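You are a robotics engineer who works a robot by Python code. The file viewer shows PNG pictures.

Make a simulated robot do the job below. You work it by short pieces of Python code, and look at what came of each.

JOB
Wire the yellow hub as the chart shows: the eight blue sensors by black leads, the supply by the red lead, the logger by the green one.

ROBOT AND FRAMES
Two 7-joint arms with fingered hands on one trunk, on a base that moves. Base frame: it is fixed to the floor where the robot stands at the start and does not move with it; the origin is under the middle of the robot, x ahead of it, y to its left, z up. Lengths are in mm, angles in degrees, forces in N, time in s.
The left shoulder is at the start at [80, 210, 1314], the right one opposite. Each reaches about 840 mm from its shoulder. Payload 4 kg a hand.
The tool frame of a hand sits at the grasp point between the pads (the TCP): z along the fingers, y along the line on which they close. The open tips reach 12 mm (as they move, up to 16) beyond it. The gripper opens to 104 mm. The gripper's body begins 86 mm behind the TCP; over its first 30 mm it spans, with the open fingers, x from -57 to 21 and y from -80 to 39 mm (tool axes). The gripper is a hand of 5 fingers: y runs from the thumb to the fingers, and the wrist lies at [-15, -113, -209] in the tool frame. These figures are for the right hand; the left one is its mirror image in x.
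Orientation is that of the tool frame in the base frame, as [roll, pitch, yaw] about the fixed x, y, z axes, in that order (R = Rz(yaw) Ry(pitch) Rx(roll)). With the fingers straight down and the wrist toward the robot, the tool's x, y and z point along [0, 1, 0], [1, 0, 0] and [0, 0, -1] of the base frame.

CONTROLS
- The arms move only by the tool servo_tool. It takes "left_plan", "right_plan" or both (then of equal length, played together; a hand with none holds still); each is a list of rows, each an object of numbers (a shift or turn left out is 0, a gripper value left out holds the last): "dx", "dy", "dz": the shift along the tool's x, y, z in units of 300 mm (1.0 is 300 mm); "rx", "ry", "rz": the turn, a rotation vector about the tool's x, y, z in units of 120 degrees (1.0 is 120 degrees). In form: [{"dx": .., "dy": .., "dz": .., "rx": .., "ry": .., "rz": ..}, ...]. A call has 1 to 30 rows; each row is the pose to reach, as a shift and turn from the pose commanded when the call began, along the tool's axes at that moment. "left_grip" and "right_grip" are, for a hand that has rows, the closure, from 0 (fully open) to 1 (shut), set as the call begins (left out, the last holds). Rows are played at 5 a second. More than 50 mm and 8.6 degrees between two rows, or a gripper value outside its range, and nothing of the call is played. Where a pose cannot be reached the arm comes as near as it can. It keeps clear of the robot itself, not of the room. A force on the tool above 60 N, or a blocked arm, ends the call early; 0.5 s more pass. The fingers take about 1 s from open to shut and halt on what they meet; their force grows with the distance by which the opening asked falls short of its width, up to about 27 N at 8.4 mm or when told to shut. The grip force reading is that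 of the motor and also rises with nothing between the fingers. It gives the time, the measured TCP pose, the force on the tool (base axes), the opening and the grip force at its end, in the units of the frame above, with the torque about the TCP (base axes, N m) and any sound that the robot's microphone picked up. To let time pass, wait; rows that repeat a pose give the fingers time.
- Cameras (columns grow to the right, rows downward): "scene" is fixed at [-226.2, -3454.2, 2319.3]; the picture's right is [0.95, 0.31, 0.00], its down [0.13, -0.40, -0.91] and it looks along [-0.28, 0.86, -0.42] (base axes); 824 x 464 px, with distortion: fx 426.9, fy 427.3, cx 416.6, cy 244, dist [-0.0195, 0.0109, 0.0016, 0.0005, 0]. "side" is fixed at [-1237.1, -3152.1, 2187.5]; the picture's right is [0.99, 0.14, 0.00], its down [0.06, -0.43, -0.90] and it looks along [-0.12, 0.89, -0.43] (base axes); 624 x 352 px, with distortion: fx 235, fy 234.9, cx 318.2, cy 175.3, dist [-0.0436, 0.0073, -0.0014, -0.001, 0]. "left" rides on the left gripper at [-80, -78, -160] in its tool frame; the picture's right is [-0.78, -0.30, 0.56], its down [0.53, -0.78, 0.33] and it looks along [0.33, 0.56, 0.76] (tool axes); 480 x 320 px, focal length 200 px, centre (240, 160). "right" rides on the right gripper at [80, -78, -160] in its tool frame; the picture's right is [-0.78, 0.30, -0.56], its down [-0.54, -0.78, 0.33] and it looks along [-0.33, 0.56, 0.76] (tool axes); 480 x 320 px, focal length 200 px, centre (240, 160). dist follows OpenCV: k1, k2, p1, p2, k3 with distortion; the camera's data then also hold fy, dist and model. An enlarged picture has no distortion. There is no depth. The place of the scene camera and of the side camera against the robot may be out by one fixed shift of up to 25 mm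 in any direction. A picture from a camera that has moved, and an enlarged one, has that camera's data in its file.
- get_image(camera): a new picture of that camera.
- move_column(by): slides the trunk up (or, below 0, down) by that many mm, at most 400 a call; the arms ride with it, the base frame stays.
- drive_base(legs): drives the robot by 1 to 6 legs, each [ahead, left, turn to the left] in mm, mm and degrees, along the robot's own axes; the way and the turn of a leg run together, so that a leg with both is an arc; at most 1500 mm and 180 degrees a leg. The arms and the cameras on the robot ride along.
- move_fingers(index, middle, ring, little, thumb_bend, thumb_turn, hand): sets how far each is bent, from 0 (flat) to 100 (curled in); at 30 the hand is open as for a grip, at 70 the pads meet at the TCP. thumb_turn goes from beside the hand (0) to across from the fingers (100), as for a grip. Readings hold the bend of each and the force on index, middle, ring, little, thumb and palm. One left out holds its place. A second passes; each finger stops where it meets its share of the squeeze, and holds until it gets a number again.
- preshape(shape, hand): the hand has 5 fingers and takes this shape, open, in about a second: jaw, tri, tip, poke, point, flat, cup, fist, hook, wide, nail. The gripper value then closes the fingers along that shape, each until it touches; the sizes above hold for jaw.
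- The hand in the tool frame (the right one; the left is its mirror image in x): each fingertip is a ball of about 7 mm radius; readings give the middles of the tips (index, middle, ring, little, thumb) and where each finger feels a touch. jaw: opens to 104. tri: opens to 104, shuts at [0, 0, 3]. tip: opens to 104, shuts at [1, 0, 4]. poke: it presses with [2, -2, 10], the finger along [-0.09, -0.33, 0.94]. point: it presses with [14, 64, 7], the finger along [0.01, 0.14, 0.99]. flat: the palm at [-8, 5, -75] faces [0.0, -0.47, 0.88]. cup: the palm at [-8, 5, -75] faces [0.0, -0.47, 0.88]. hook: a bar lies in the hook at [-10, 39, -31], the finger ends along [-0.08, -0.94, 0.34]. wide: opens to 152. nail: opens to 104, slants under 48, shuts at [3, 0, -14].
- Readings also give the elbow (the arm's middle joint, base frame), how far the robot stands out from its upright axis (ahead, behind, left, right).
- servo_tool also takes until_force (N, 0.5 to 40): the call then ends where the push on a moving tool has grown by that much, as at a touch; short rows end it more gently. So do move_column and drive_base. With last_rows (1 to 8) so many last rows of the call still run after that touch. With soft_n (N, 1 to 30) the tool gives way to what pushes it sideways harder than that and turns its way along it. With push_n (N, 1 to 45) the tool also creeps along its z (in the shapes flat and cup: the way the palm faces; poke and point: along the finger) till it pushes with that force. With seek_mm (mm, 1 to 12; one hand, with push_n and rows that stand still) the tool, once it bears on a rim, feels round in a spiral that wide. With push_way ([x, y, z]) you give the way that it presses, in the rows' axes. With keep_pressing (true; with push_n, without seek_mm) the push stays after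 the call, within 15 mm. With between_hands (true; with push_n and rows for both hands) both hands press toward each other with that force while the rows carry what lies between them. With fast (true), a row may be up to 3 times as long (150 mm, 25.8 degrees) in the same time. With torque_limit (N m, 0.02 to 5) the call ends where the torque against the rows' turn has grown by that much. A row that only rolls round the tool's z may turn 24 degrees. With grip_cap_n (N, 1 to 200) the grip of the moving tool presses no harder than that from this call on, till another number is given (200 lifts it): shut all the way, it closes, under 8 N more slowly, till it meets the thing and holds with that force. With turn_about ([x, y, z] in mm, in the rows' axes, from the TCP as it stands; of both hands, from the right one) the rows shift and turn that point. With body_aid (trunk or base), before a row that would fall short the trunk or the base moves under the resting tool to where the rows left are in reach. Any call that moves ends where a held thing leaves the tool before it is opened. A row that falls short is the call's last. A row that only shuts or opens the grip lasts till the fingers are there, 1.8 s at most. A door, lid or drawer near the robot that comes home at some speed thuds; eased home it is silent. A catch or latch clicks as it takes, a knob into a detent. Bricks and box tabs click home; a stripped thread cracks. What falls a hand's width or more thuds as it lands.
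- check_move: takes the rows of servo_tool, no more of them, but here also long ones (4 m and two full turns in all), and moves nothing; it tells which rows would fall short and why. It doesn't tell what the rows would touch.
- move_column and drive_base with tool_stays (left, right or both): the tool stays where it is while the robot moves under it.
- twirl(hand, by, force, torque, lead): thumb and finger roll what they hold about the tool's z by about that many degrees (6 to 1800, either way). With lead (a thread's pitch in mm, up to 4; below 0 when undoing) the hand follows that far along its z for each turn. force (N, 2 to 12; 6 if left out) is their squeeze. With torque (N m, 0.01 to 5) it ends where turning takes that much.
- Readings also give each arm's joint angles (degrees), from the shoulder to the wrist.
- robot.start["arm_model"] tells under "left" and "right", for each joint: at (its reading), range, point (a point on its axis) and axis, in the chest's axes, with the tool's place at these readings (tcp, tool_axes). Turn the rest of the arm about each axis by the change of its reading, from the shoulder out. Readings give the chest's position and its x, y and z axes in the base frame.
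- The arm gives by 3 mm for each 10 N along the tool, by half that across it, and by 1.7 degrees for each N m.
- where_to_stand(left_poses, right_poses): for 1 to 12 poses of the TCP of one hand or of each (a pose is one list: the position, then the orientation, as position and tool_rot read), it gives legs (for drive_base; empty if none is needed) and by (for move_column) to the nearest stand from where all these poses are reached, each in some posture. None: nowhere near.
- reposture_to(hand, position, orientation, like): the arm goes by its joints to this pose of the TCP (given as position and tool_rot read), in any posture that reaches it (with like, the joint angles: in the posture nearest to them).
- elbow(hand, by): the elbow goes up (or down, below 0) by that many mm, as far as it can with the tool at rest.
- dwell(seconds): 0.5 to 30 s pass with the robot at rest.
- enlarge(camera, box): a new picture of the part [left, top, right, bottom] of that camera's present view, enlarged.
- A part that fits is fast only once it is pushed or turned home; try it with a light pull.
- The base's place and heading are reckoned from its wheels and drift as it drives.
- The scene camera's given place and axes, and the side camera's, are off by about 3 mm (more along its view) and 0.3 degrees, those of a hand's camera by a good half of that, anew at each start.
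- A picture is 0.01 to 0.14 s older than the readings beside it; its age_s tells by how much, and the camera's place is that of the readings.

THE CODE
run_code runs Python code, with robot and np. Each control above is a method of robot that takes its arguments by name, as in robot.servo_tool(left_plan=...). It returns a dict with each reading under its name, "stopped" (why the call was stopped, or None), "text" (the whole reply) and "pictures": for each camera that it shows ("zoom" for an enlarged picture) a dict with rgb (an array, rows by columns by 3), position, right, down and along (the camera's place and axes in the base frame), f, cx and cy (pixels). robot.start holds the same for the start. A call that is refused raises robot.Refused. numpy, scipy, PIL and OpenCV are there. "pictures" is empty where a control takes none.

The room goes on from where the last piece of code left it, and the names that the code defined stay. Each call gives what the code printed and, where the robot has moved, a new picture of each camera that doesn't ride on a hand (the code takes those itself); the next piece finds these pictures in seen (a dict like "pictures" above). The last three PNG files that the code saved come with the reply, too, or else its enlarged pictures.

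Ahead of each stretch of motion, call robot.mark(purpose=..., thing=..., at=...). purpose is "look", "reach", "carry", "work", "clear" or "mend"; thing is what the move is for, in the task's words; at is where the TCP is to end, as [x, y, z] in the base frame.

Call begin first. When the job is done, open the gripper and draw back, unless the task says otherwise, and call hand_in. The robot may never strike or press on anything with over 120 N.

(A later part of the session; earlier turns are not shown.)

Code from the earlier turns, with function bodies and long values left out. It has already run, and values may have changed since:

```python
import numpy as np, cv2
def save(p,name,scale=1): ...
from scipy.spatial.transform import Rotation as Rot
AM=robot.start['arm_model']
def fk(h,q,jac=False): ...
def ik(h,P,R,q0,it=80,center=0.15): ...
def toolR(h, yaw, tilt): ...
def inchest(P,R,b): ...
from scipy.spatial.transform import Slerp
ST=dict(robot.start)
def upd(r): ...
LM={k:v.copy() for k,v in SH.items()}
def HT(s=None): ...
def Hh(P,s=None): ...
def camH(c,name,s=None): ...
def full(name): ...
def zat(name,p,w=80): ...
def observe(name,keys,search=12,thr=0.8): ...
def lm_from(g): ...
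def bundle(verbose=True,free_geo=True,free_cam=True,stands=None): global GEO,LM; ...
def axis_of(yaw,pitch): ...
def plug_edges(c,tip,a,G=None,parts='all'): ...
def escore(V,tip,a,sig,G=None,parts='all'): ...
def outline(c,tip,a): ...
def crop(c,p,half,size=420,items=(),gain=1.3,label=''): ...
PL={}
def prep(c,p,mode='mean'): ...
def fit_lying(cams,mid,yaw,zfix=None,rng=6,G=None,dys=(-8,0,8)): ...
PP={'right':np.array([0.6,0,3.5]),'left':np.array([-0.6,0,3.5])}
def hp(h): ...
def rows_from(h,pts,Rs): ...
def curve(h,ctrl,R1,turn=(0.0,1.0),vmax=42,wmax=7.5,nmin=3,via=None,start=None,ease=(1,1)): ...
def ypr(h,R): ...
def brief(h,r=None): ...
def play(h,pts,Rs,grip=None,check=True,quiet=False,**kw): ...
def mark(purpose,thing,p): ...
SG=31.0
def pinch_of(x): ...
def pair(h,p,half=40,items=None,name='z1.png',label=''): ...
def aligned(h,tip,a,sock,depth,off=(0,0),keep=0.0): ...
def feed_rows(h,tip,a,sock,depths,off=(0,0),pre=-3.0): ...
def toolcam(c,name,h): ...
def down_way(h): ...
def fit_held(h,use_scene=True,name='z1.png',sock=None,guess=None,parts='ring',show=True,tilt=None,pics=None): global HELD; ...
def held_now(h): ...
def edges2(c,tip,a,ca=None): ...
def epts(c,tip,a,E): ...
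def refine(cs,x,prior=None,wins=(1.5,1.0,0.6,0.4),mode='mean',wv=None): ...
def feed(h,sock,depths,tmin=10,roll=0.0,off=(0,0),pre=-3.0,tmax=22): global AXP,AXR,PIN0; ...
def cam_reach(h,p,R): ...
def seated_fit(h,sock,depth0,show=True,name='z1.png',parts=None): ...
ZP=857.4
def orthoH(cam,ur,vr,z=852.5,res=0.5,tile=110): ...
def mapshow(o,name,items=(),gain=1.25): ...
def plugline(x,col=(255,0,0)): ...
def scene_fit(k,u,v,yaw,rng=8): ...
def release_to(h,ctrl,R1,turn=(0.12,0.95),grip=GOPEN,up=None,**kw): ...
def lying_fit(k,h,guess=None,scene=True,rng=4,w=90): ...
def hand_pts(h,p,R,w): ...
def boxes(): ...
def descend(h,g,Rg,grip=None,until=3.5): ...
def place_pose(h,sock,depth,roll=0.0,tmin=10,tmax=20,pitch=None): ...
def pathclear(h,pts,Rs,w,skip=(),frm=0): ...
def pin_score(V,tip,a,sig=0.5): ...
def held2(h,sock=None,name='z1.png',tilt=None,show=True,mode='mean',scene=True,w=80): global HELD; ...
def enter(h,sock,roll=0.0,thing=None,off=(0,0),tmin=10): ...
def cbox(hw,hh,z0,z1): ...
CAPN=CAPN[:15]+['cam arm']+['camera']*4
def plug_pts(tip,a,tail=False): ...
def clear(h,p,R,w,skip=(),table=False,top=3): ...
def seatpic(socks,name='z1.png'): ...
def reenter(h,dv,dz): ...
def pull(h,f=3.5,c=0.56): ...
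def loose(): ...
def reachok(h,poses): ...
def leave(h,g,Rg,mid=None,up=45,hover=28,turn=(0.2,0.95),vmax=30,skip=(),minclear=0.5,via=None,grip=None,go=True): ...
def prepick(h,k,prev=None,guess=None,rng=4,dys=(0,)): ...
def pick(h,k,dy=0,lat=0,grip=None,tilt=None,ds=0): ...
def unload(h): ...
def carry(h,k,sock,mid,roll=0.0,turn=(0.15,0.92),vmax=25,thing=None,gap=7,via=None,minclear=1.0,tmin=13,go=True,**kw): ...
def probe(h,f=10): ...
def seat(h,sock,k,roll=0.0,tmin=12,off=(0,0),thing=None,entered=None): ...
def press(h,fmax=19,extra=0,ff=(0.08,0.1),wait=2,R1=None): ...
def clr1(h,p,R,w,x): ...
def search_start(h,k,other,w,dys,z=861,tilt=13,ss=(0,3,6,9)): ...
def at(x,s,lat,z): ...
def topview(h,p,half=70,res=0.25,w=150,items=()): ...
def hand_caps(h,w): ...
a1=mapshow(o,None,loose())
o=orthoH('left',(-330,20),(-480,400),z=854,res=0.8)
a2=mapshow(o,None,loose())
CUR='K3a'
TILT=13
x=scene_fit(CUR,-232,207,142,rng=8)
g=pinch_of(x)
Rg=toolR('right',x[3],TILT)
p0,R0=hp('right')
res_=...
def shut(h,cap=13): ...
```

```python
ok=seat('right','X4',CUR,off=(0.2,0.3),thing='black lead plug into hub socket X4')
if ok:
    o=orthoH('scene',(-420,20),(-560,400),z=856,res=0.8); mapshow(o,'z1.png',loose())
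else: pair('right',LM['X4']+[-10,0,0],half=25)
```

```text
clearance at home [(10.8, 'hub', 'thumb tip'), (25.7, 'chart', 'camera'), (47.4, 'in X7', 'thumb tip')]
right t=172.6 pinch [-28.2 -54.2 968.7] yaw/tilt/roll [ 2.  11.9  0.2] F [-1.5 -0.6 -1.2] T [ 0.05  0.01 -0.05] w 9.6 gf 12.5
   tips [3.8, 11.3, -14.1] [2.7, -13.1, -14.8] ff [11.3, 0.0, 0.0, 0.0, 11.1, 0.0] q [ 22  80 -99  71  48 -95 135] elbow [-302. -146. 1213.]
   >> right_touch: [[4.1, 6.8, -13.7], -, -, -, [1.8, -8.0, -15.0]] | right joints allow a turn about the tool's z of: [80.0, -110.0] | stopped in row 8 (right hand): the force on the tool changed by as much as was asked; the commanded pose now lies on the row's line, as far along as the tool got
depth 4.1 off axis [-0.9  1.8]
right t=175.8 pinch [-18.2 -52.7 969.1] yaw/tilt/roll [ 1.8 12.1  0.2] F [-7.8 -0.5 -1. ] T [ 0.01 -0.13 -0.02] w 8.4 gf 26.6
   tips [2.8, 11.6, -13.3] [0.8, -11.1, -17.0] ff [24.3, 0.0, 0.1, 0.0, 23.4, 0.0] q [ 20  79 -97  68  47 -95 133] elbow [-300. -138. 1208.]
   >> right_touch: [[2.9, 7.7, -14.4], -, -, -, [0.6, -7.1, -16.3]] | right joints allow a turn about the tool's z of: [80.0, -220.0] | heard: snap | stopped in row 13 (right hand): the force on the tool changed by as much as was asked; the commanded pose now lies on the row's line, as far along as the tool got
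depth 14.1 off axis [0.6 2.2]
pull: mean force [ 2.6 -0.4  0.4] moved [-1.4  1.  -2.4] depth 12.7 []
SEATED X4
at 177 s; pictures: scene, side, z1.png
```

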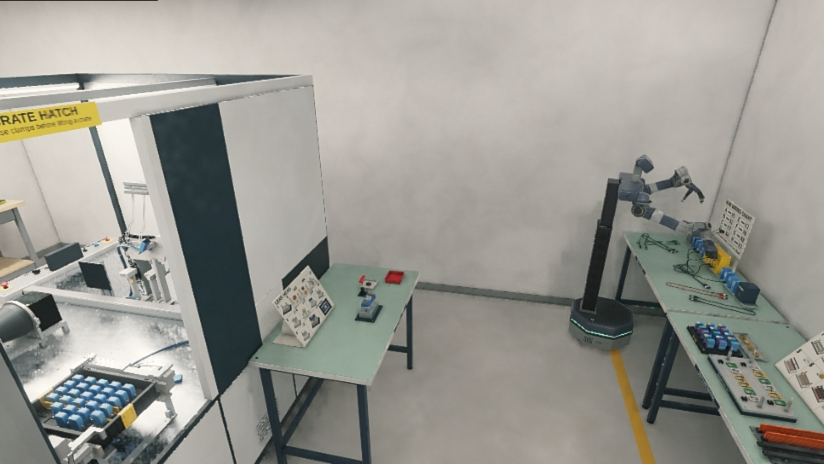

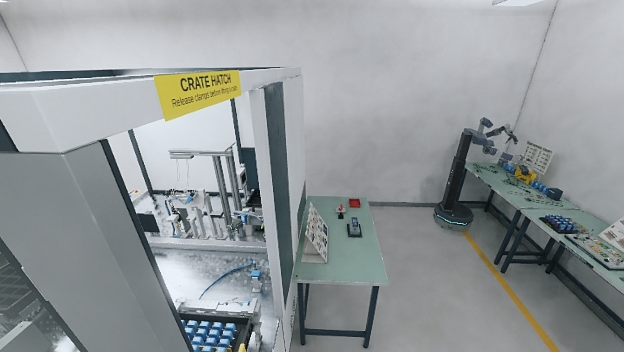

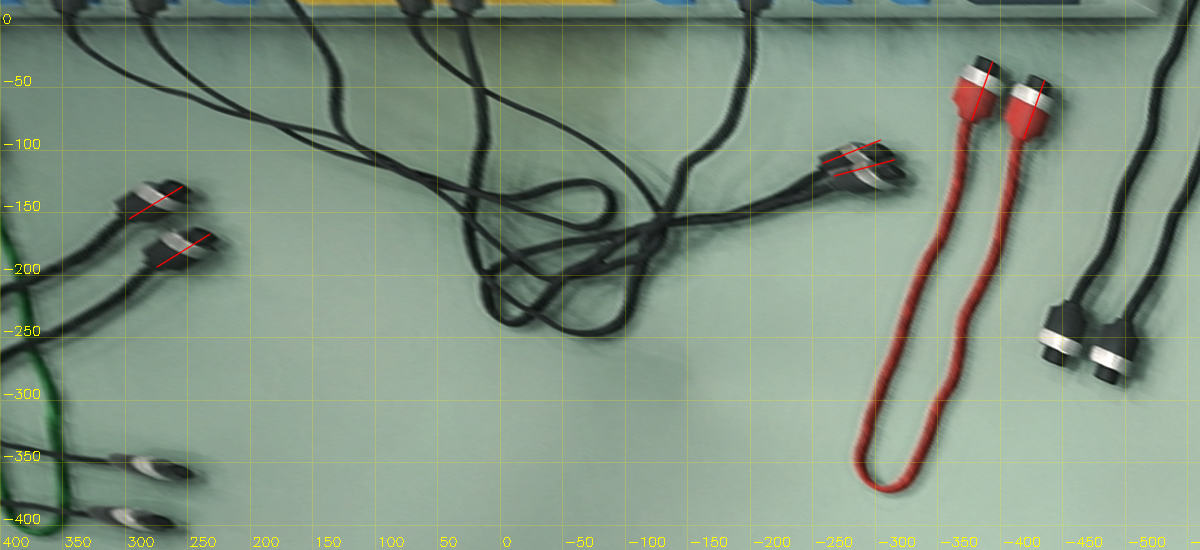

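```python
g=np.array([-135,-290,ZP]); Rg=toolR('right',15,13); p0,R0=hp('right')
mark('reach','fourth black lead, plugs beside the cord of G',g)
leave('right',g,Rg,skip=('in X4',),hover=72,mid=[p0+[-60,-40,55],g+[0,0,130]],up=40)
im=topview('right',np.array([-115,-270,ZP]),half=75,w=170)
c=camH(zat('scene',[-100,-270,870],136),'scene')
save(np.hstack([im,crop(c,np.array([-100,-270,870]),85,601)]),'z1.png')
c=camH(zat('scene',LM['X4'],136),'scene'); save(np.hstack([cv2.resize(full('right')['rgb'],(720,480)),crop(c,LM['X4']+[-15,0,0],38,480,outline(c,LM['X4']+[10.8,0,0],np.array([1.,0,0])))]),'z2.png')
```

```text
rows 13 path clearance [(23.8, 'hub', 'thumb tip', 1), (38.0, 'chart', 'camera', 1), (43.9, 'in G', 'index tip', 12)]
right t=182.1 pinch [-136.4 -291.   928.4] yaw/tilt/roll [15.4 13.  -0.4] F [ 0.7 -0.3 -0.9] T [-0.02  0.    0.01] w 22.2 gf 0.1
   tips [2.7, 18.2, -14.4] [1.8, -18.9, -14.9] ff [0.0, 0.0, 0.1, 0.0, 0.0, 0.0] q [  69   78 -108   85   39  -62  106] elbow [-507. -266. 1210.]
   >> right joints allow a turn about the tool's z of: [120.0, -160.0]
at 182 s; pictures: scene, side, z1.png, z2.png
```

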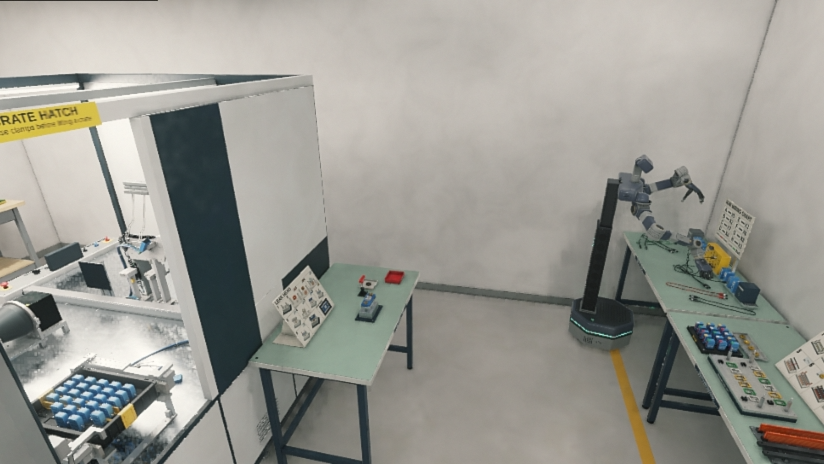

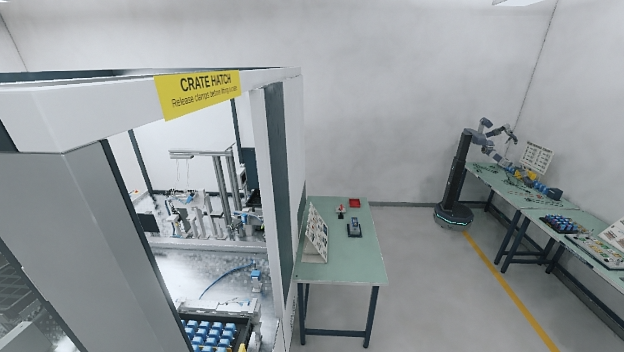

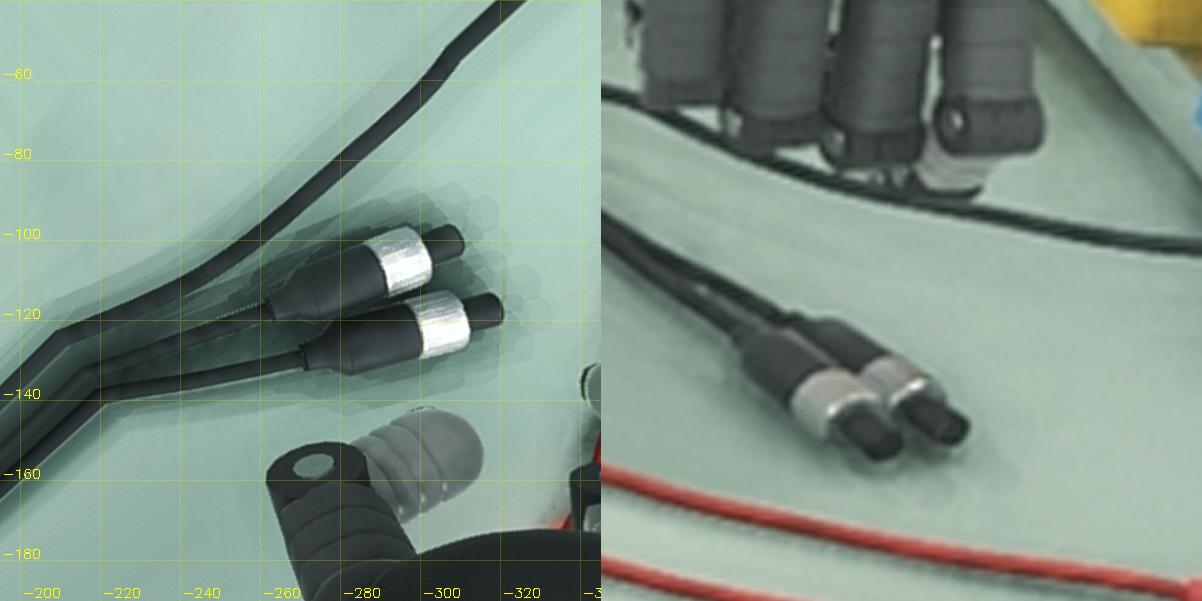

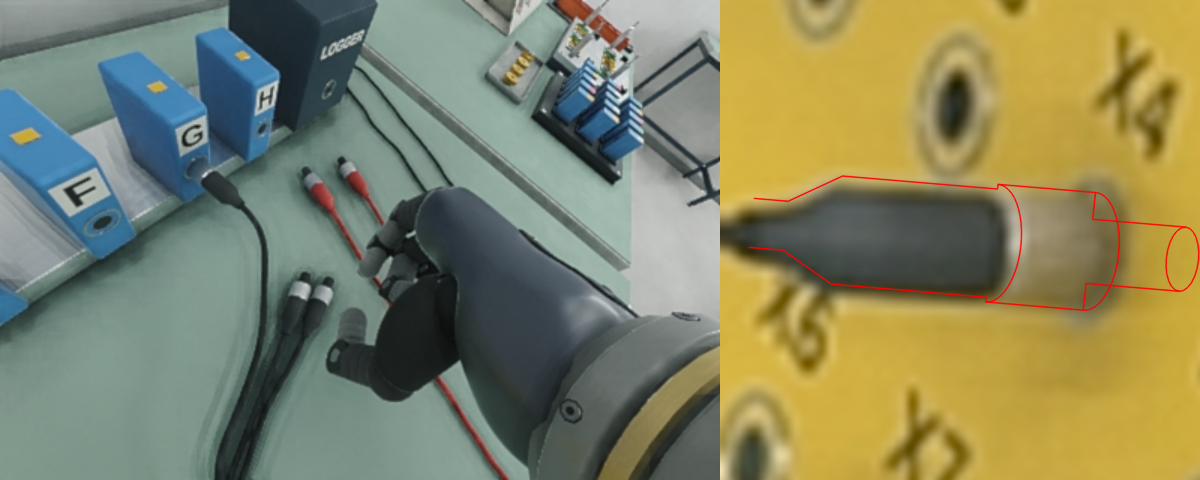

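```python
PL['K6a']=np.array([-108.3,-287.3,ZP,-69,0.]); PL['K6b']=np.array([-123,-296.3,ZP,-75.5,0.])
ball=np.array([2.4,18.0,-14.3])
def byball(B,yaw,roll=12,tilt=10):
    R=Rot.from_euler('z',yaw,degrees=True).as_matrix()@Rot.from_euler('x',roll,degrees=True).as_matrix()@toolR('right',0,tilt); return np.asarray(B,float)-R@(ball-PP['right']),R
pA,RA=byball([-115.6,-292,876],17); p0,R0=hp('right')
pts,Rs=curve('right',[pA+[-14,0,22],pA],RA,turn=(0,0.7),vmax=18)
seq=[([-115.8,-292,872],17),([-117.5,-292.5,868.5],17),([-120.5,-293.5,865],16),([-124,-294,862.5],15),([-132,-295,862],12),([-143,-295.5,862],8),([-155,-295,862],4),([-167,-294,862],0),([-178,-292,862],-4),([-186,-290,862],-7)]
st=[byball(*s) for s in seq]
print([clr1('right',p,R,21.5,PL['K6a']) for p,R in st]); print(pathclear('right',pts+[s[0] for s in st],Rs+[s[1] for s in st],21.5,skip=('K6a','K6b')))
print(reachok('right',list(zip(pts,Rs))+st))
mark('work','fourth black lead: draw one plug clear of its twin',st[-1][0])
r=play('right',pts,Rs,quiet=True)
r=play('right',[s[0] for s in st],[s[1] for s in st],until_force=9)
im=topview('right',np.array([-150,-270,ZP]),half=90,w=200,res=0.3)
c=camH(zat('scene',[-150,-270,870],136),'scene')
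save(np.hstack([im,crop(c,np.array([-150,-270,870]),95,601)]),'z1.png')
```

```text
[(2.2, 'index tip'), (0.8, 'index tip'), (1.3, 'index tip'), (3.6, 'index tip'), (11.2, 'index tip'), (21.7, 'index tip'), (31.5, 'thumb tip'), (40.7, 'thumb tip'), (49.2, 'thumb tip'), (55.4, 'thumb tip')]
[(22.5, 'in G', 'index base', 6), (53.5, 'R1', 'index base', 8), (82.7, 'R2', 'index base', 8)]
every row is in reach
right t=185.1 pinch [-125.  -276.6  875.6] yaw/tilt/roll [ 14.3  10.1 -11.1] F [0.4 0.3 3.5] T [-0.06  0.02  0.03] w 20.5 gf 0.0
   tips [3.7, 17.2, -14.2] [1.8, -18.9, -14.9] ff [3.8, 0.1, 0.0, 0.1, 0.0, 0.1] q [  63   75 -108   72   52  -57   95] elbow [-476. -257. 1191.]
   >> right_touch: [[-3.1, 19.8, -8.3], -, -, -, -] | right joints allow a turn about the tool's z of: [80.0, -40.0] | stopped in row 5 (right hand): the force on the tool changed by as much as was asked; the commanded pose now lies on the row's line, as far along as the tool got
at 185 s; pictures: scene, side, z1.png
```

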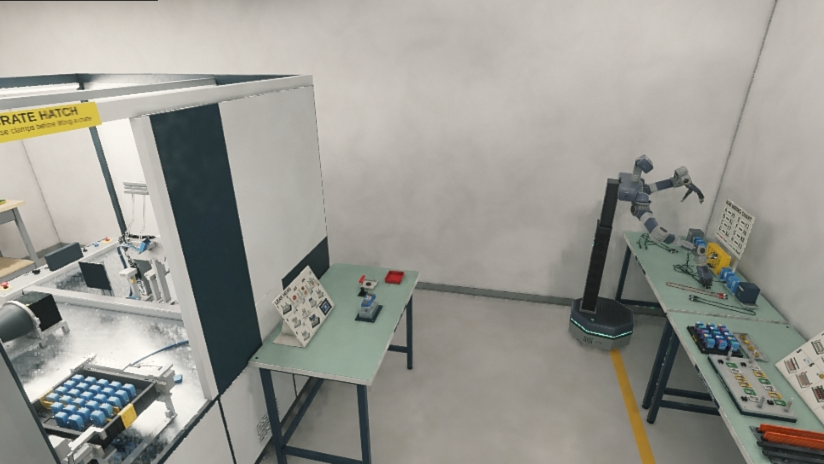

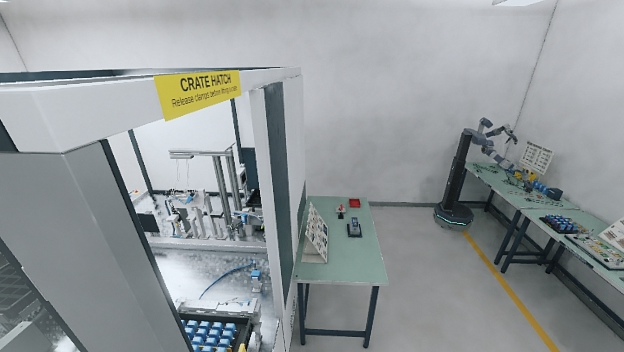

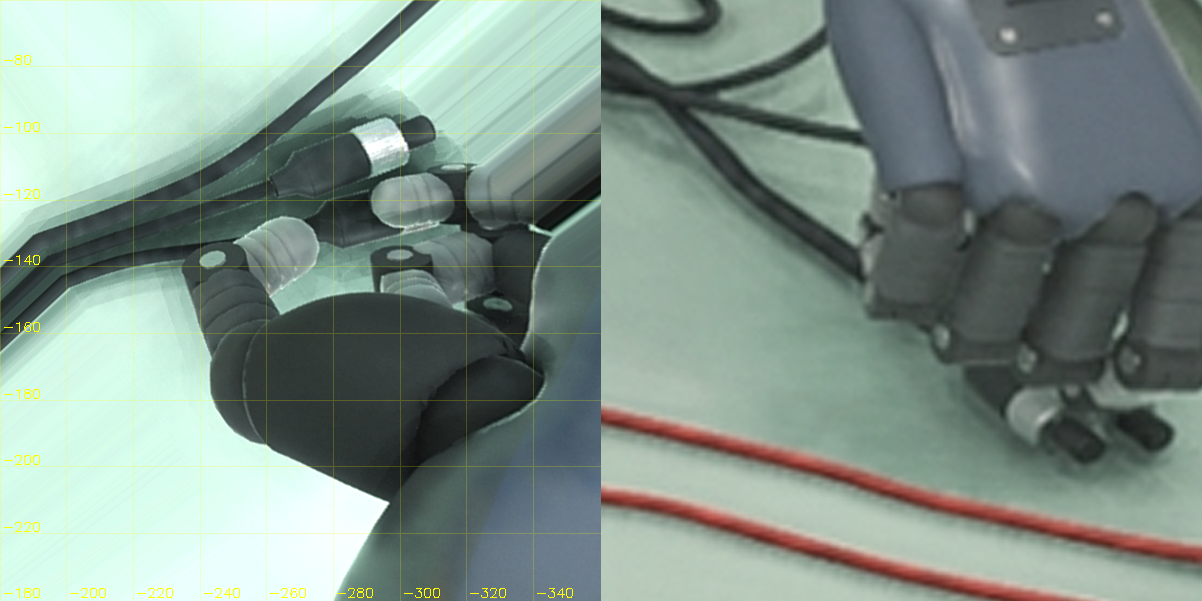

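```python
PL['K6b']=np.array([-123.8,-296.5,ZP,-75.5,0.])
roll=20
A0=byball([-103.5,-324,878],10,roll); A1=byball([-103.8,-324,862.8],10,roll)
print('start',[clr1('right',*A1,21,PL[k]) for k in ('K6a','K6b','R1')],clear('right',*A1,21,skip=('K6a','K6b'),table=True))
for B in ([-103.5,-323,862.8],[-104.5,-323,862.8],[-104.5,-325,862.8]): print(B,[clr1('right',*byball(B,10,roll),21,PL[k]) for k in ('K6a','K6b')])
P_,Rr_,I_=hand_pts('right',*A1,21); print([(CAPN[i],round(float((P_[I_==i][:,2]-Rr_[I_==i]).min()),1)) for i in range(11)])
```

```text
start [(2.6, 'thumb tip'), (4.0, 'index tip'), (21.6, 'index base')] [(0.9, 'table', 'index mid'), (21.6, 'R1', 'index base'), (22.7, 'in G', 'thumb tip')]
[-103.5, -323, 862.8] [(2.6, 'thumb tip'), (4.0, 'index tip')]
[-104.5, -323, 862.8] [(2.7, 'thumb tip'), (3.1, 'index tip')]
[-104.5, -325, 862.8] [(2.8, 'thumb tip'), (3.8, 'index tip')]
[('index tip', 851.3), ('index mid', 850.5), ('index base', 864.0), ('thumb tip', 867.5), ('thumb mid', 877.9), ('thumb base', 902.1), ('middle', 865.1), ('middle base', 864.1), ('ring', 867.1), ('ring base', 867.5), ('little', 878.9)]
at 185 s; pictures: none, as the robot has not moved
```

```python
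A1=byball([-105.3,-322.8,863],12,roll); p0,R0=hp('right')
pts,Rs=curve('right',[p0+[3,0,12],A1[0]+[0,0,22],A1[0]+[0,0,8]],A1[1],turn=(0.1,0.8),vmax=12)
print(len(pts),[min(clr1('right',p,R,21,PL[k])[0] for k in ('K6a','K6b')) for p,R in zip(pts,Rs)])
r=play('right',[p+[0,0,1] for p in pts],Rs,quiet=True)
seq=[([-105.3,-322.8,867],12),([-105.8,-322.6,863.2],12),([-112,-321,863],12),([-120,-319.5,863],12),([-132,-318.5,863],12),([-145,-318,863],12),([-158,-316.5,863],12),([-170,-314,863],12),([-181,-311,863],12)]
st=[byball(b,y,roll) for b,y in seq]
r=play('right',[s[0] for s in st],[s[1] for s in st],until_force=6)
im=topview('right',np.array([-150,-270,ZP]),half=90,w=200,res=0.3)
c=camH(zat('scene',[-150,-270,870],136),'scene')
save(np.hstack([im,crop(c,np.array([-150,-270,870]),95,601)]),'z1.png')
```

```text
7 [0.4, 5.6, 9.1, 10.7, 11.0, 8.5, 7.3]
right t=191.2 pinch [-184.  -292.4  868.2] yaw/tilt/roll [  8.7   9.2 -20.1] F [-0.2  0.2  1.1] T [-0.03 -0.01  0.  ] w 21.0 gf 0.1
   tips [2.6, 18.2, -13.2] [1.8, -18.9, -14.9] ff [0.2, 0.0, 0.1, 0.0, 0.0, 0.1] q [  73   73 -106   75   60  -59   86] elbow [-529. -261. 1182.]
   >> right joints allow a turn about the tool's z of: [80.0, -120.0]
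at 191 s; pictures: scene, side, z1.png
```

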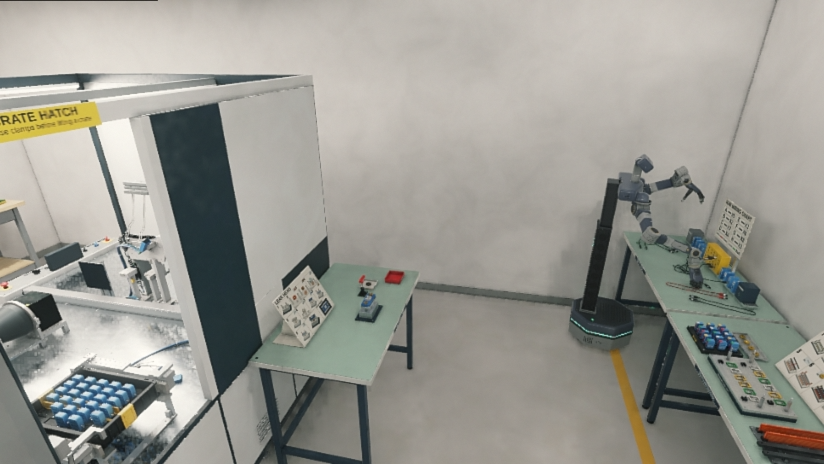

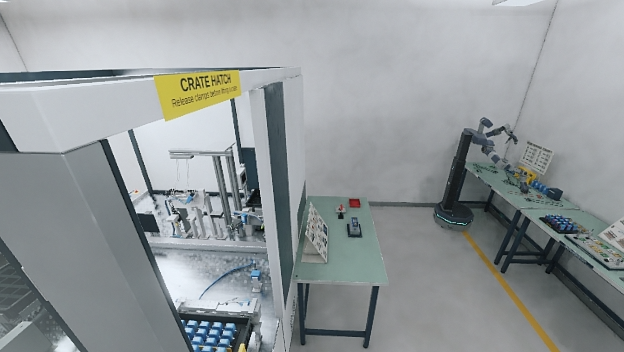

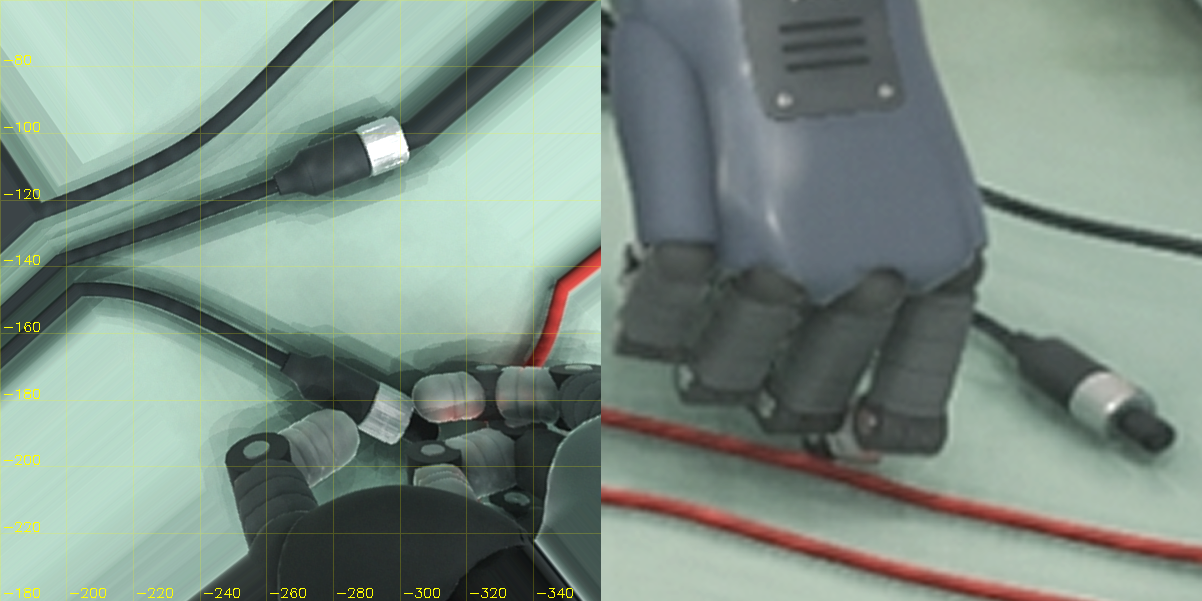

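```python
import inspect,time
names=[n for n,v in globals().items() if callable(v) and getattr(v,'__module__',None) in (None,'__main__',globals().get('__name__')) and hasattr(v,'__code__')]
o=orthoH('scene',(-470,230),(-600,600),res=0.8)
mapshow(o,'m1.png',loose())
```

```text
at 191 s; pictures: m1.png
```

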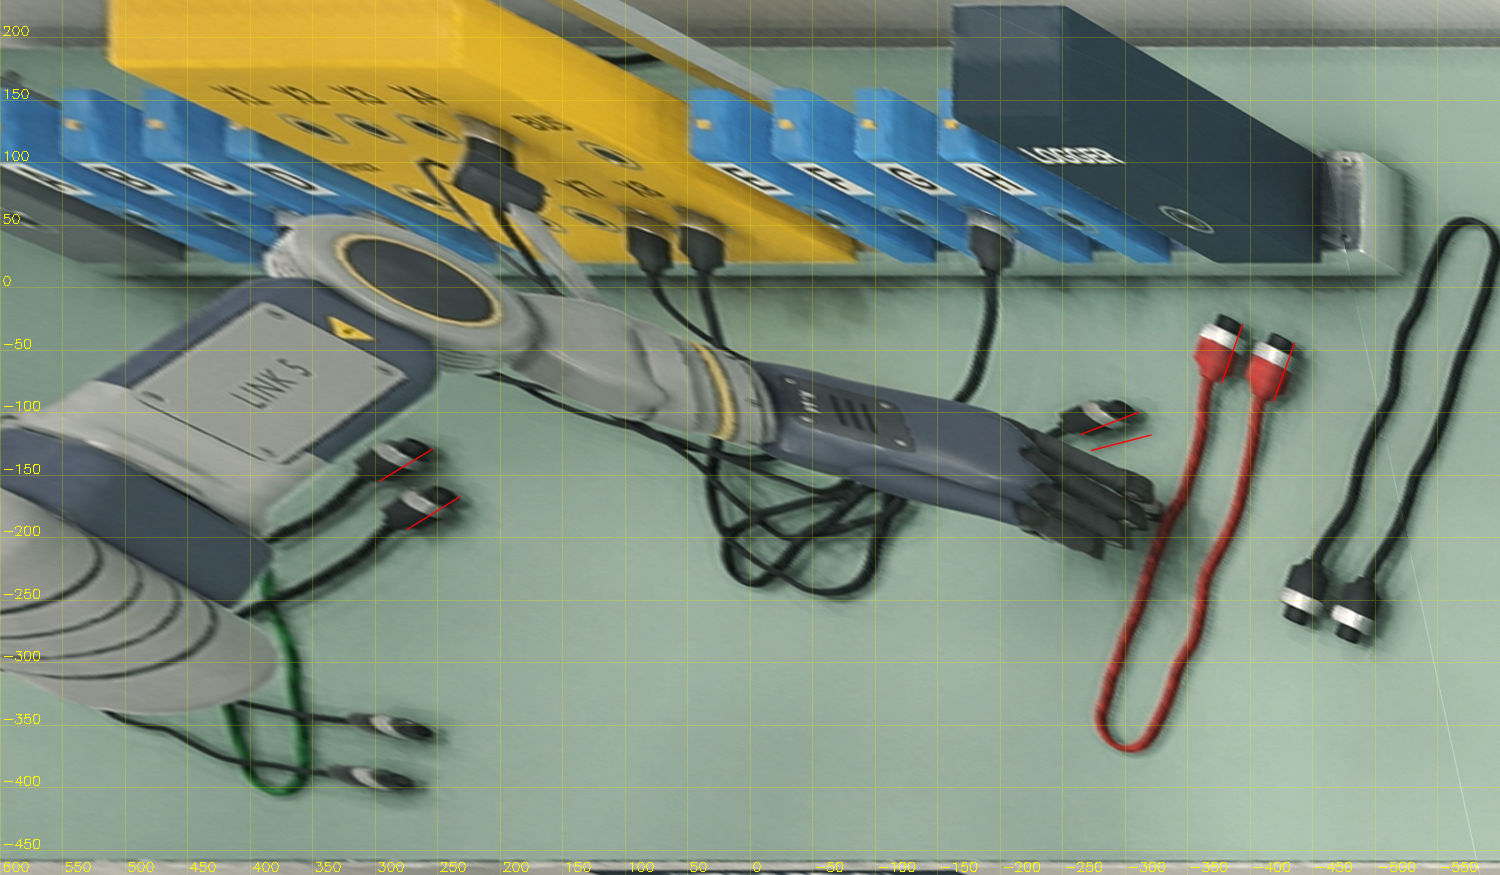

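```python
PL['K6b']=np.array([-181,-289,ZP,-118,0.])
scene_fit('K7a',-250,-450,162); scene_fit('K7b',-262,-490,162)
PPL=PP['left'].copy()
print(ST['left_joint angles'],ST['chest position'],ST['robot x, y, heading'],Hh(np.r_[ST['robot x, y, heading'][:2],0]))
def tcp(h,p,yaw,tilt=13,roll=0):
    sg=1 if h=='right' else -1
    R=Rot.from_euler('z',yaw,degrees=True).as_matrix()@Rot.from_euler('x',roll*sg,degrees=True).as_matrix()@toolR(h,0,tilt)
    return np.asarray(p,float)-R@np.array([2.3*sg,-0.6,-15]),R
def track2(h,seq,b,q0=None,center=0.05,verbose=True):
    """seq: (u,v,z,yaw,tilt,roll) of the pinch"""
    q=np.array(ST[h+'_joint angles'] if q0 is None else q0,float); p0,r0=fk(h,q); out=[]
    Rb=Rot.from_euler('z',b[2],degrees=True).as_matrix(); rg=np.array(AM[h]['range']); mid=rg.mean(1); hw=(rg[:,1]-rg[:,0])/2
    for s in seq:
        P1,R1=tcp(h,s[:3],*s[3:]); p1=Rb.T@(P1-[b[0],b[1],b[3]])-[6,0,0]; r1=Rb.T@R1
        sl=Slerp([0,1],Rot.from_matrix([r0,r1])); n=int(max(np.linalg.norm(p1-p0)/30,np.degrees(Rot.from_matrix(r0.T@r1).magnitude())/6))+1
        for a in np.linspace(0,1,n+1)[1:]:
            P,R=p0+a*(p1-p0),sl(a).as_matrix()
            for k in range(5):
                p,r,J,pts=fk(h,q,True); e=np.r_[P-p,200*Rot.from_matrix(R@r.T).as_rotvec()]
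                Ji=J.T@np.linalg.inv(J@J.T+25*np.eye(6)); g=-((q-mid)/hw)**5*center
                q=np.clip(q+np.degrees(Ji@e+(np.eye(7)-Ji@J)@g),rg[:,0],rg[:,1])
        p,r,J,pts=fk(h,q,True); err=np.linalg.norm(np.r_[P-p,200*Rot.from_matrix(R@r.T).as_rotvec()])
        mg=np.min(np.minimum(q-rg[:,0],rg[:,1]-q)); el=Rb@(pts[3]+[6,0,0])+[b[0],b[1],b[3]]; wd=np.linalg.norm(pts[5]-pts[1])
        out.append((err,mg,q.copy(),el,wd))
        if verbose: print('  ',np.round(s,0),'err %.1f margin %d wrist %d'%(err,mg,wd),q.round(0),'elbow',el.round(0))
        p0,r0=p1,r1
    return out
print(AM['left']['range'],AM['right']['range'])
for b in [(-555,-230,10,1263),(-555,-200,15,1263),(-555,-150,20,1263)]:
    print(b)
    track2('left',[(-178,-284,950,-118),(-178,-284,857,-118),(-100,-100,950,-50),(-10,11,904,0,13,20),(-100,-200,960,-40),(-110,-281,857,-69),(-10,-236,904,0)],b)
    track2('right',[(-250,-400,1000,90),(-256,-492,950,162),(-256,-492,857,185),(-200,-420,950,90),(-10,-360,904,0),(-200,-420,950,90),(-244,-452,857,162),(-200,-300,950,80),(-10,-11,967,0,13,-20)],b)
```

```text
K7a [-247.7 -452.5  857.4  162.6    0.8] 0.48
K7b [-262.1 -493.9  857.4  162.4    1.1] 0.42
[9.2, 113.7, -58.4, 90.1, 75.8, -115.4, 75.4] [378.8, 2.3, 1263.3] [376.5, 3.8, -4.8] [-586.04173485  246.88867977    0.        ]
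[[-107.0, 107.0], [-66.0, 124.0], [-147.0, 147.0], [2.0, 147.0], [-164.0, 164.0], [-115.0, 115.0], [-172.0, 172.0]] [[-107.0, 107.0], [-66.0, 124.0], [-147.0, 147.0], [2.0, 147.0], [-164.0, 164.0], [-115.0, 115.0], [-172.0, 172.0]]
(-555, -230, 10, 1263)
   [-178 -284  950 -118] err 0.0 margin 42 wrist 336 [  13.   69. -102.  104.   37.  -56.   71.] elbow [-260.  122. 1158.]
   [-178 -284  857 -118] err 0.0 margin 38 wrist 381 [  15.   55. -109.   94.   24.  -47.   70.] elbow [-290.  115. 1098.]
   [-100 -100  950  -50] err 0.0 margin 17 wrist 334 [ 26.  45. -85. 105.   8. -97.  98.] elbow [-351.  133. 1050.]
   [-10  11 904   0  13  20] err 0.0 margin 17 wrist 464 [ 18.  47. -57.  71.  18. -97. 119.] elbow [-329.  107. 1052.]
   [-100 -200  960  -40] err 0.0 margin 4 wrist 395 [  -5.   49.  -72.   90.    8. -111.  115.] elbow [-289.   33. 1063.]
   [-110 -281  857  -69] err 0.0 margin 34 wrist 435 [ -6.  43. -82.  80.   4. -80. 103.] elbow [-310.   27. 1041.]
   [ -10 -236  904    0] err 0.0 margin 15 wrist 583 [-40.  65. -46.  21.   8. -99. 140.] elbow [-272. -128. 1126.]
   [-250 -400 1000   90] err 28.9 margin 0 wrist 132 [ 107.   90. -135.  147.   12.  -46.   86.] elbow [-488. -717. 1280.]
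   [-256 -492  950  162] err 0.0 margin 3 wrist 311 [  87.  110. -143.  110.  -17.   40.   77.] elbow [-386. -692. 1383.]
   [-256 -492  857  185] err 0.0 margin 3 wrist 379 [  78.   90. -143.   94.  -39.   48.   75.] elbow [-337. -704. 1280.]
   [-200 -420  950   90] err 0.0 margin 4 wrist 188 [  85.   98. -143.  136.   -3.  -38.  117.] elbow [-375. -709. 1320.]
   [ -10 -360  904    0] err 1.1 margin 0 wrist 441 [  26.   49.  -76.   78.   14. -115.  142.] elbow [-228. -502. 1063.]
   [-200 -420  950   90] err 0.0 margin 8 wrist 188 [  98.   87. -136.  136.   11.  -40.   90.] elbow [-441. -721. 1262.]
   [-244 -452  857  162] err 14.9 margin 0 wrist 346 [  78.   92. -147.  102.  -22.   28.   79.] elbow [-334. -702. 1292.]
   [-200 -300  950   80] err 0.0 margin 11 wrist 190 [  64.   57. -127.  135.    3.  -89.  106.] elbow [-298. -639. 1111.]
   [-10 -11 967   0  13 -20] err 830.8 margin 0 wrist 599 [-102.   13. -147.    2. -164. -115.  172.] elbow [-459. -339.  975.]
(-555, -200, 15, 1263)
   [-178 -284  950 -118] err 0.0 margin 47 wrist 369 [  1.  69. -99.  97.  40. -55.  71.] elbow [-263.  122. 1162.]
   [-178 -284  857 -118] err 0.0 margin 43 wrist 410 [   1.   57. -104.   86.   28.  -46.   70.] elbow [-291.  114. 1103.]
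   [-100 -100  950  -50] err 0.0 margin 17 wrist 363 [ 11.  49. -82.  98.  10. -97. 102.] elbow [-338.  143. 1063.]
   [-10  11 904   0  13  20] err 0.0 margin 19 wrist 485 [  6.  51. -56.  65.  20. -96. 122.] elbow [-325.  120. 1064.]
   [-100 -200  960  -40] err 0.0 margin 7 wrist 430 [ -17.   54.  -70.   81.   11. -108.  117.] elbow [-292.   37. 1080.]
   [-110 -281  857  -69] err 0.0 margin 37 wrist 468 [-20.  47. -79.  70.   7. -78. 104.] elbow [-311.   26. 1056.]
   [ -10 -236  904    0] err 131.4 margin 0 wrist 599 [-60.  79. -48.   2.  15. -85. 137.] elbow [-314. -171. 1192.]
   [-250 -400 1000   90] err 47.2 margin 0 wrist 132 [ 107.  110. -143.  147.   -7.  -24.  104.] elbow [-443. -656. 1379.]
   [-256 -492  950  162] err 0.0 margin 5 wrist 329 [ 102.  108. -139.  106.  -26.   49.   78.] elbow [-418. -661. 1368.]
   [-256 -492  857  185] err 0.0 margin 6 wrist 390 [  91.   89. -141.   91.  -44.   55.   71.] elbow [-363. -674. 1274.]
   [-200 -420  950   90] err 0.0 margin 1 wrist 195 [ 102.  103. -145.  134.  -11.  -26.  117.] elbow [-417. -669. 1345.]
   [ -10 -360  904    0] err 0.0 margin 0 wrist 413 [  42.   49.  -84.   86.   16. -115.  142.] elbow [-229. -502. 1067.]
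   [-200 -420  950   90] err 5.8 margin 0 wrist 195 [ 107.   98. -141.  134.    1.  -26.  100.] elbow [-444. -674. 1321.]
   [-244 -452  857  162] err 0.0 margin 0 wrist 358 [  93.   91. -146.   99.  -31.   36.   80.] elbow [-367. -675. 1287.]
   [-200 -300  950   80] err 0.0 margin 6 wrist 167 [  81.   65. -137.  140.   -1.  -80.  108.] elbow [-320. -640. 1153.]
   [-10 -11 967   0  13 -20] err 520.4 margin 0 wrist 599 [-37. 116.   9.   2. -39. -89. 170.] elbow [-254. -156. 1375.]
(-555, -150, 20, 1263)
   [-178 -284  950 -118] err 0.0 margin 50 wrist 414 [-15.  71. -96.  85.  43. -54.  70.] elbow [-268.  121. 1167.]
   [-178 -284  857 -118] err 0.0 margin 48 wrist 451 [-17.  59. -99.  75.  32. -45.  70.] elbow [-293.  112. 1111.]
   [-100 -100  950  -50] err 0.0 margin 18 wrist 403 [ -6.  54. -79.  88.  14. -97. 107.] elbow [-322.  154. 1082.]
   [-10  11 904   0  13  20] err 0.0 margin 21 wrist 512 [ -9.  55. -55.  55.  22. -94. 127.] elbow [-317.  137. 1082.]
   [-100 -200  960  -40] err 0.0 margin 11 wrist 478 [ -33.   59.  -68.   67.   14. -104.  119.] elbow [-298.   40. 1103.]
   [-110 -281  857  -69] err 0.0 margin 41 wrist 513 [-38.  53. -74.  55.  12. -74. 106.] elbow [-319.   22. 1078.]
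   [ -10 -236  904    0] err 631.1 margin 0 wrist 509 [-107.    4.    8.   57.    5. -115.  167.] elbow [-552.   78.  962.]
   [-250 -400 1000   90] err 192.5 margin 0 wrist 162 [ 107.  119. -141.  141.   -8.    7.   87.] elbow [-405. -573. 1422.]
   [-256 -492  950  162] err 0.0 margin 0 wrist 369 [ 107.  110. -146.   97.  -17.   57.   64.] elbow [-403. -593. 1383.]
   [-256 -492  857  185] err 0.0 margin 2 wrist 420 [  99.   91. -145.   84.  -38.   61.   59.] elbow [-360. -614. 1287.]
   [-200 -420  950   90] err 115.0 margin 0 wrist 218 [ 107.  103. -141.  130.   17.   -8.   74.] elbow [-404. -606. 1346.]
   [ -10 -360  904    0] err 0.0 margin 5 wrist 384 [  62.   55.  -96.   93.   23. -109.  143.] elbow [-235. -499. 1096.]
   [-200 -420  950   90] err 70.8 margin 0 wrist 223 [ 107.  108. -145.  129.  -32.   -9.  129.] elbow [-403. -598. 1371.]
   [-244 -452  857  162] err 0.0 margin 0 wrist 388 [ 104.   92. -147.   92.  -28.   46.   70.] elbow [-383. -616. 1293.]
   [-200 -300  950   80] err 0.0 margin 0 wrist 155 [ 102.   83. -147.  142.   -7.  -59.  112.] elbow [-375. -616. 1243.]
   [-10 -11 967   0  13 -20] err 46.8 margin 0 wrist 599 [ -34.   77.   11.    2.  -54. -113.  146.] elbow [-240.  -81. 1180.]
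at 191 s; pictures: 734_zoom.png, 735_zoom.png
```

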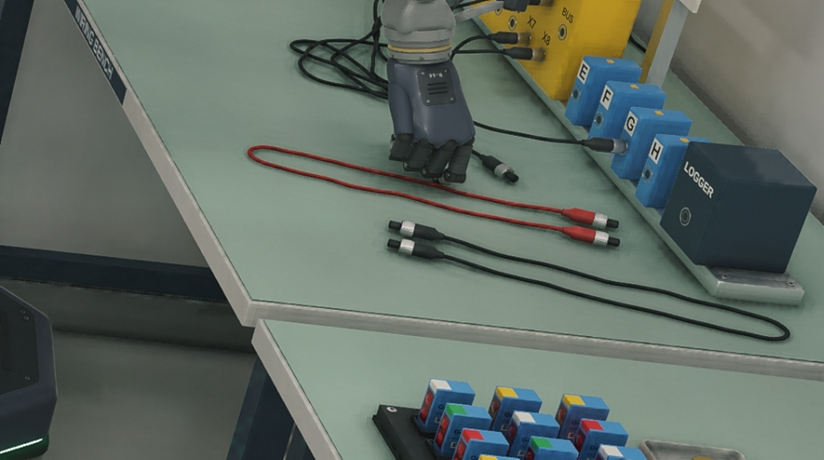

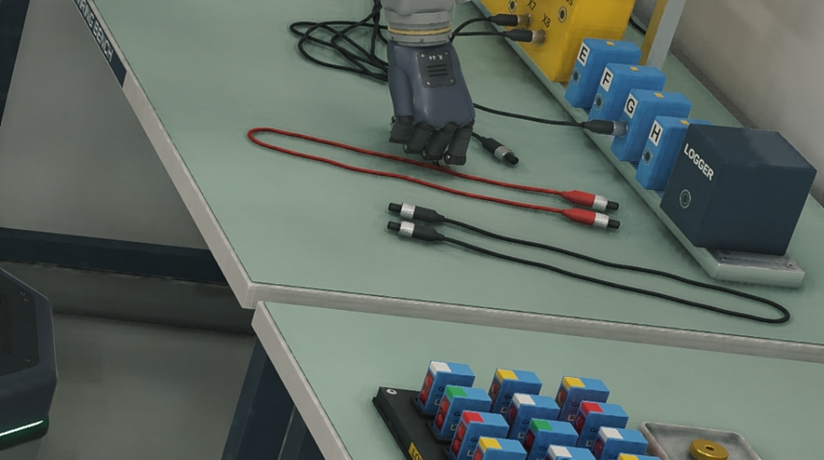

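```python
t0=time.time()
def best_ik(h,s,b,qs):
    P1,R1=tcp(h,s[:3],*s[3:]); p,r=inchest(P1,R1,b); best=None
    for q0 in qs:
        q,e,mg,pts=ik(h,p,r,q0,it=40)
        sc=mg if e<1 else -e
        if best is None or sc>best[0]: best=(sc,q,np.linalg.norm(pts[5]-pts[1]))
        if sc>0: break
    return best
QS=[np.array([20,55,-80,80,15,-90,110.]),np.array([70,85,-120,90,-20,20,80.])]
L2=[(-178,-284,857,-118),(-8,11,904,0,13,20),(-110,-281,857,-69),(-8,-236,904,0)]
R2=[(-256,-496,857,137),(-8,-360,904,0)]
res_=[]
for v in (-260,-220,-180,-140,-100):
  for hd in (-20,-10,0,10,20):
    b=(-555,v,hd,1263)
    o=[best_ik('left',s,b,QS) for s in L2]+[best_ik('right',s,b,QS) for s in R2]
    print(b[1:3],[(int(a[0]),int(a[2])) for a in o])
print(time.time()-t0)
```

```text
(-260, -20) [(13, 284), (13, 371), (28, 328), (-24, 458), (7, 367), (16, 562)]
(-260, -10) [(24, 310), (15, 397), (30, 358), (-10, 495), (3, 342), (8, 528)]
(-260, 0) [(34, 339), (17, 429), (31, 388), (4, 532), (0, 324), (2, 492)]
(-260, 10) [(42, 369), (20, 465), (35, 418), (12, 567), (-9, 315), (-8, 455)]
(-260, 20) [(47, 399), (25, 502), (39, 447), (-26, 599), (-52, 313), (-12, 420)]
(-220, -20) [(20, 298), (10, 367), (26, 351), (-25, 482), (1, 383), (15, 547)]
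(-220, -10) [(30, 326), (12, 396), (27, 381), (-3, 519), (8, 360), (8, 511)]
(-220, 0) [(40, 356), (15, 430), (30, 412), (6, 556), (5, 345), (3, 475)]
(-220, 10) [(47, 386), (18, 466), (34, 441), (11, 590), (1, 338), (-1, 439)]
(-220, 20) [(52, 416), (23, 504), (39, 469), (-161, 599), (-59, 338), (-3, 404)]
(-180, -20) [(28, 318), (8, 367), (23, 377), (-21, 508), (2, 403), (15, 534)]
(-180, -10) [(38, 347), (10, 398), (25, 408), (2, 545), (1, 382), (9, 498)]
(-180, 0) [(47, 377), (13, 434), (29, 438), (12, 581), (0, 369), (4, 461)]
(-180, 10) [(52, 406), (17, 471), (34, 467), (-125, 599), (3, 364), (1, 426)]
(-180, 20) [(55, 435), (22, 509), (40, 493), (-242, 599), (-64, 365), (0, 392)]
(-140, -20) [(37, 340), (6, 371), (22, 405), (-8, 535), (2, 426), (16, 523)]
(-140, -10) [(47, 370), (8, 405), (25, 436), (7, 572), (4, 406), (10, 487)]
(-140, 0) [(53, 400), (11, 441), (30, 466), (-84, 599), (4, 395), (6, 451)]
(-140, 10) [(57, 429), (16, 479), (35, 494), (-227, 599), (1, 393), (4, 416)]
(-140, 20) [(59, 457), (21, 516), (41, 520), (-309, 599), (-67, 396), (4, 384)]
(-100, -20) [(46, 366), (4, 380), (22, 435), (3, 565), (34, 451), (18, 516)]
(-100, -10) [(53, 397), (6, 415), (26, 466), (-29, 599), (7, 433), (12, 479)]
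(-100, 0) [(57, 426), (10, 452), (31, 495), (-211, 599), (7, 423), (9, 443)]
(-100, 10) [(61, 455), (15, 490), (38, 523), (-303, 599), (2, 423), (7, 410)]
(-100, 20) [(62, 481), (21, 527), (39, 548), (-368, 599), (-66, 428), (7, 380)]
5.9968180656433105
at 191 s; pictures: none, as the robot has not moved
```

```python
def best_ik(h,s,b,qs,it=70):
    P1,R1=tcp(h,s[:3],*s[3:]); p,r=inchest(P1,R1,b); best=None
    for q0 in qs:
        q,e,mg,pts=ik(h,p,r,q0,it=it)
        sc=mg if e<1 else -e
        if best is None or sc>best[0]: best=(sc,q,np.linalg.norm(pts[5]-pts[1]))
        if sc>8: break
    return best
QS=[np.array([20,55,-80,80,15,-90,110.]),np.array([70,85,-120,90,-20,20,80.]),np.array([20,80,-100,70,0,30,30.])]
L2=[(-178,-284,857,-118),(-8,11,904,0,13,20),(-110,-281,857,-69),(-8,-236,904,0,13,20),(-243,-454,857,162),(-8,-11,967,0,13,20)]
R2=[(-256,-496,857,137),(-8,-360,904,0,13,20)]
for v in (-220,-180,-140,-100):
  for hd in (-25,-15,-5,5):
    b=(-555,v,hd,1263)
    o=[best_ik('left',s,b,QS) for s in L2]+[best_ik('right',s,b,QS) for s in R2]
    print(b[1:3],[(int(a[0]),int(a[2])) for a in o])
PP['left']=np.array([-2.3,-0.6,-15.])
for sock,roll in (('X6',20),('F',20),('X3',20),('X6',25)):
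    R=Rot.from_euler('x',-roll,degrees=True).as_matrix()@toolR('left',0,13); print(sock,roll,clear('left',LM[sock]+[11-SG,0,0],R,21,top=4))
R=Rot.from_euler('x',20,degrees=True).as_matrix()@toolR('right',0,13); print('H',clear('right',LM['H']+[11-SG,0,0],R,21,top=4))
PP['left']=PPL.copy()
```

```text
(-220, -25) [(15, 285), (10, 355), (27, 336), (32, 414), (55, 444), (17, 332), (12, 397), (24, 535)]
(-220, -15) [(26, 312), (10, 380), (30, 366), (32, 451), (59, 478), (16, 361), (16, 371), (17, 499)]
(-220, -5) [(38, 341), (13, 412), (29, 397), (8, 488), (53, 512), (9, 396), (11, 352), (12, 462)]
(-220, 5) [(50, 371), (16, 448), (32, 427), (14, 525), (40, 544), (11, 433), (5, 340), (8, 425)]
(-180, -25) [(22, 304), (11, 353), (28, 361), (31, 436), (61, 472), (12, 333), (18, 416), (24, 527)]
(-180, -15) [(35, 332), (8, 382), (26, 392), (31, 473), (55, 507), (13, 365), (14, 392), (18, 490)]
(-180, -5) [(48, 362), (10, 416), (28, 423), (10, 511), (42, 540), (15, 401), (11, 374), (14, 453)]
(-180, 5) [(55, 392), (14, 452), (32, 452), (17, 547), (26, 572), (9, 440), (7, 365), (10, 417)]
(-140, -25) [(32, 326), (29, 356), (23, 389), (30, 460), (57, 502), (9, 339), (42, 438), (25, 522)]
(-140, -15) [(47, 355), (9, 388), (24, 420), (30, 498), (43, 536), (10, 374), (20, 415), (20, 485)]
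(-140, -5) [(54, 385), (9, 423), (28, 451), (13, 535), (27, 570), (12, 411), (17, 400), (15, 448)]
(-140, 5) [(57, 415), (12, 460), (32, 480), (21, 572), (-23, 599), (15, 450), (6, 393), (12, 413)]
(-100, -25) [(46, 351), (30, 364), (21, 419), (30, 487), (45, 533), (30, 350), (36, 463), (27, 520)]
(-100, -15) [(50, 382), (33, 397), (24, 451), (10, 525), (28, 567), (30, 386), (27, 441), (22, 483)]
(-100, -5) [(53, 412), (10, 434), (29, 481), (17, 562), (-19, 599), (10, 424), (16, 427), (18, 446)]
(-100, 5) [(58, 441), (12, 471), (34, 509), (3, 597), (-182, 599), (14, 463), (4, 422), (15, 413)]
X6 20 [(2.7, 'in X7', 'thumb mid'), (11.1, 'hub', 'thumb tip'), (16.9, 'in X4', 'thumb base'), (25.2, 'rail', 'index mid')]
F 20 [(11.3, 'F', 'thumb tip'), (13.9, 'E', 'index base'), (15.6, 'in G', 'thumb mid'), (16.6, 'G', 'thumb mid')]
X3 20 [(2.7, 'in X4', 'thumb mid'), (11.1, 'hub', 'thumb tip'), (26.4, 'chart', 'camera'), (53.7, 'in X7', 'thumb tip')]
X6 25 [(6.1, 'in X7', 'thumb mid'), (11.1, 'hub', 'thumb tip'), (20.2, 'in X4', 'thumb base'), (22.9, 'rail', 'index mid')]
H [(11.3, 'H', 'thumb tip'), (13.8, 'logger', 'index base'), (15.6, 'in G', 'thumb mid'), (16.6, 'G', 'thumb mid')]
at 191 s; pictures: none, as the robot has not moved
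```

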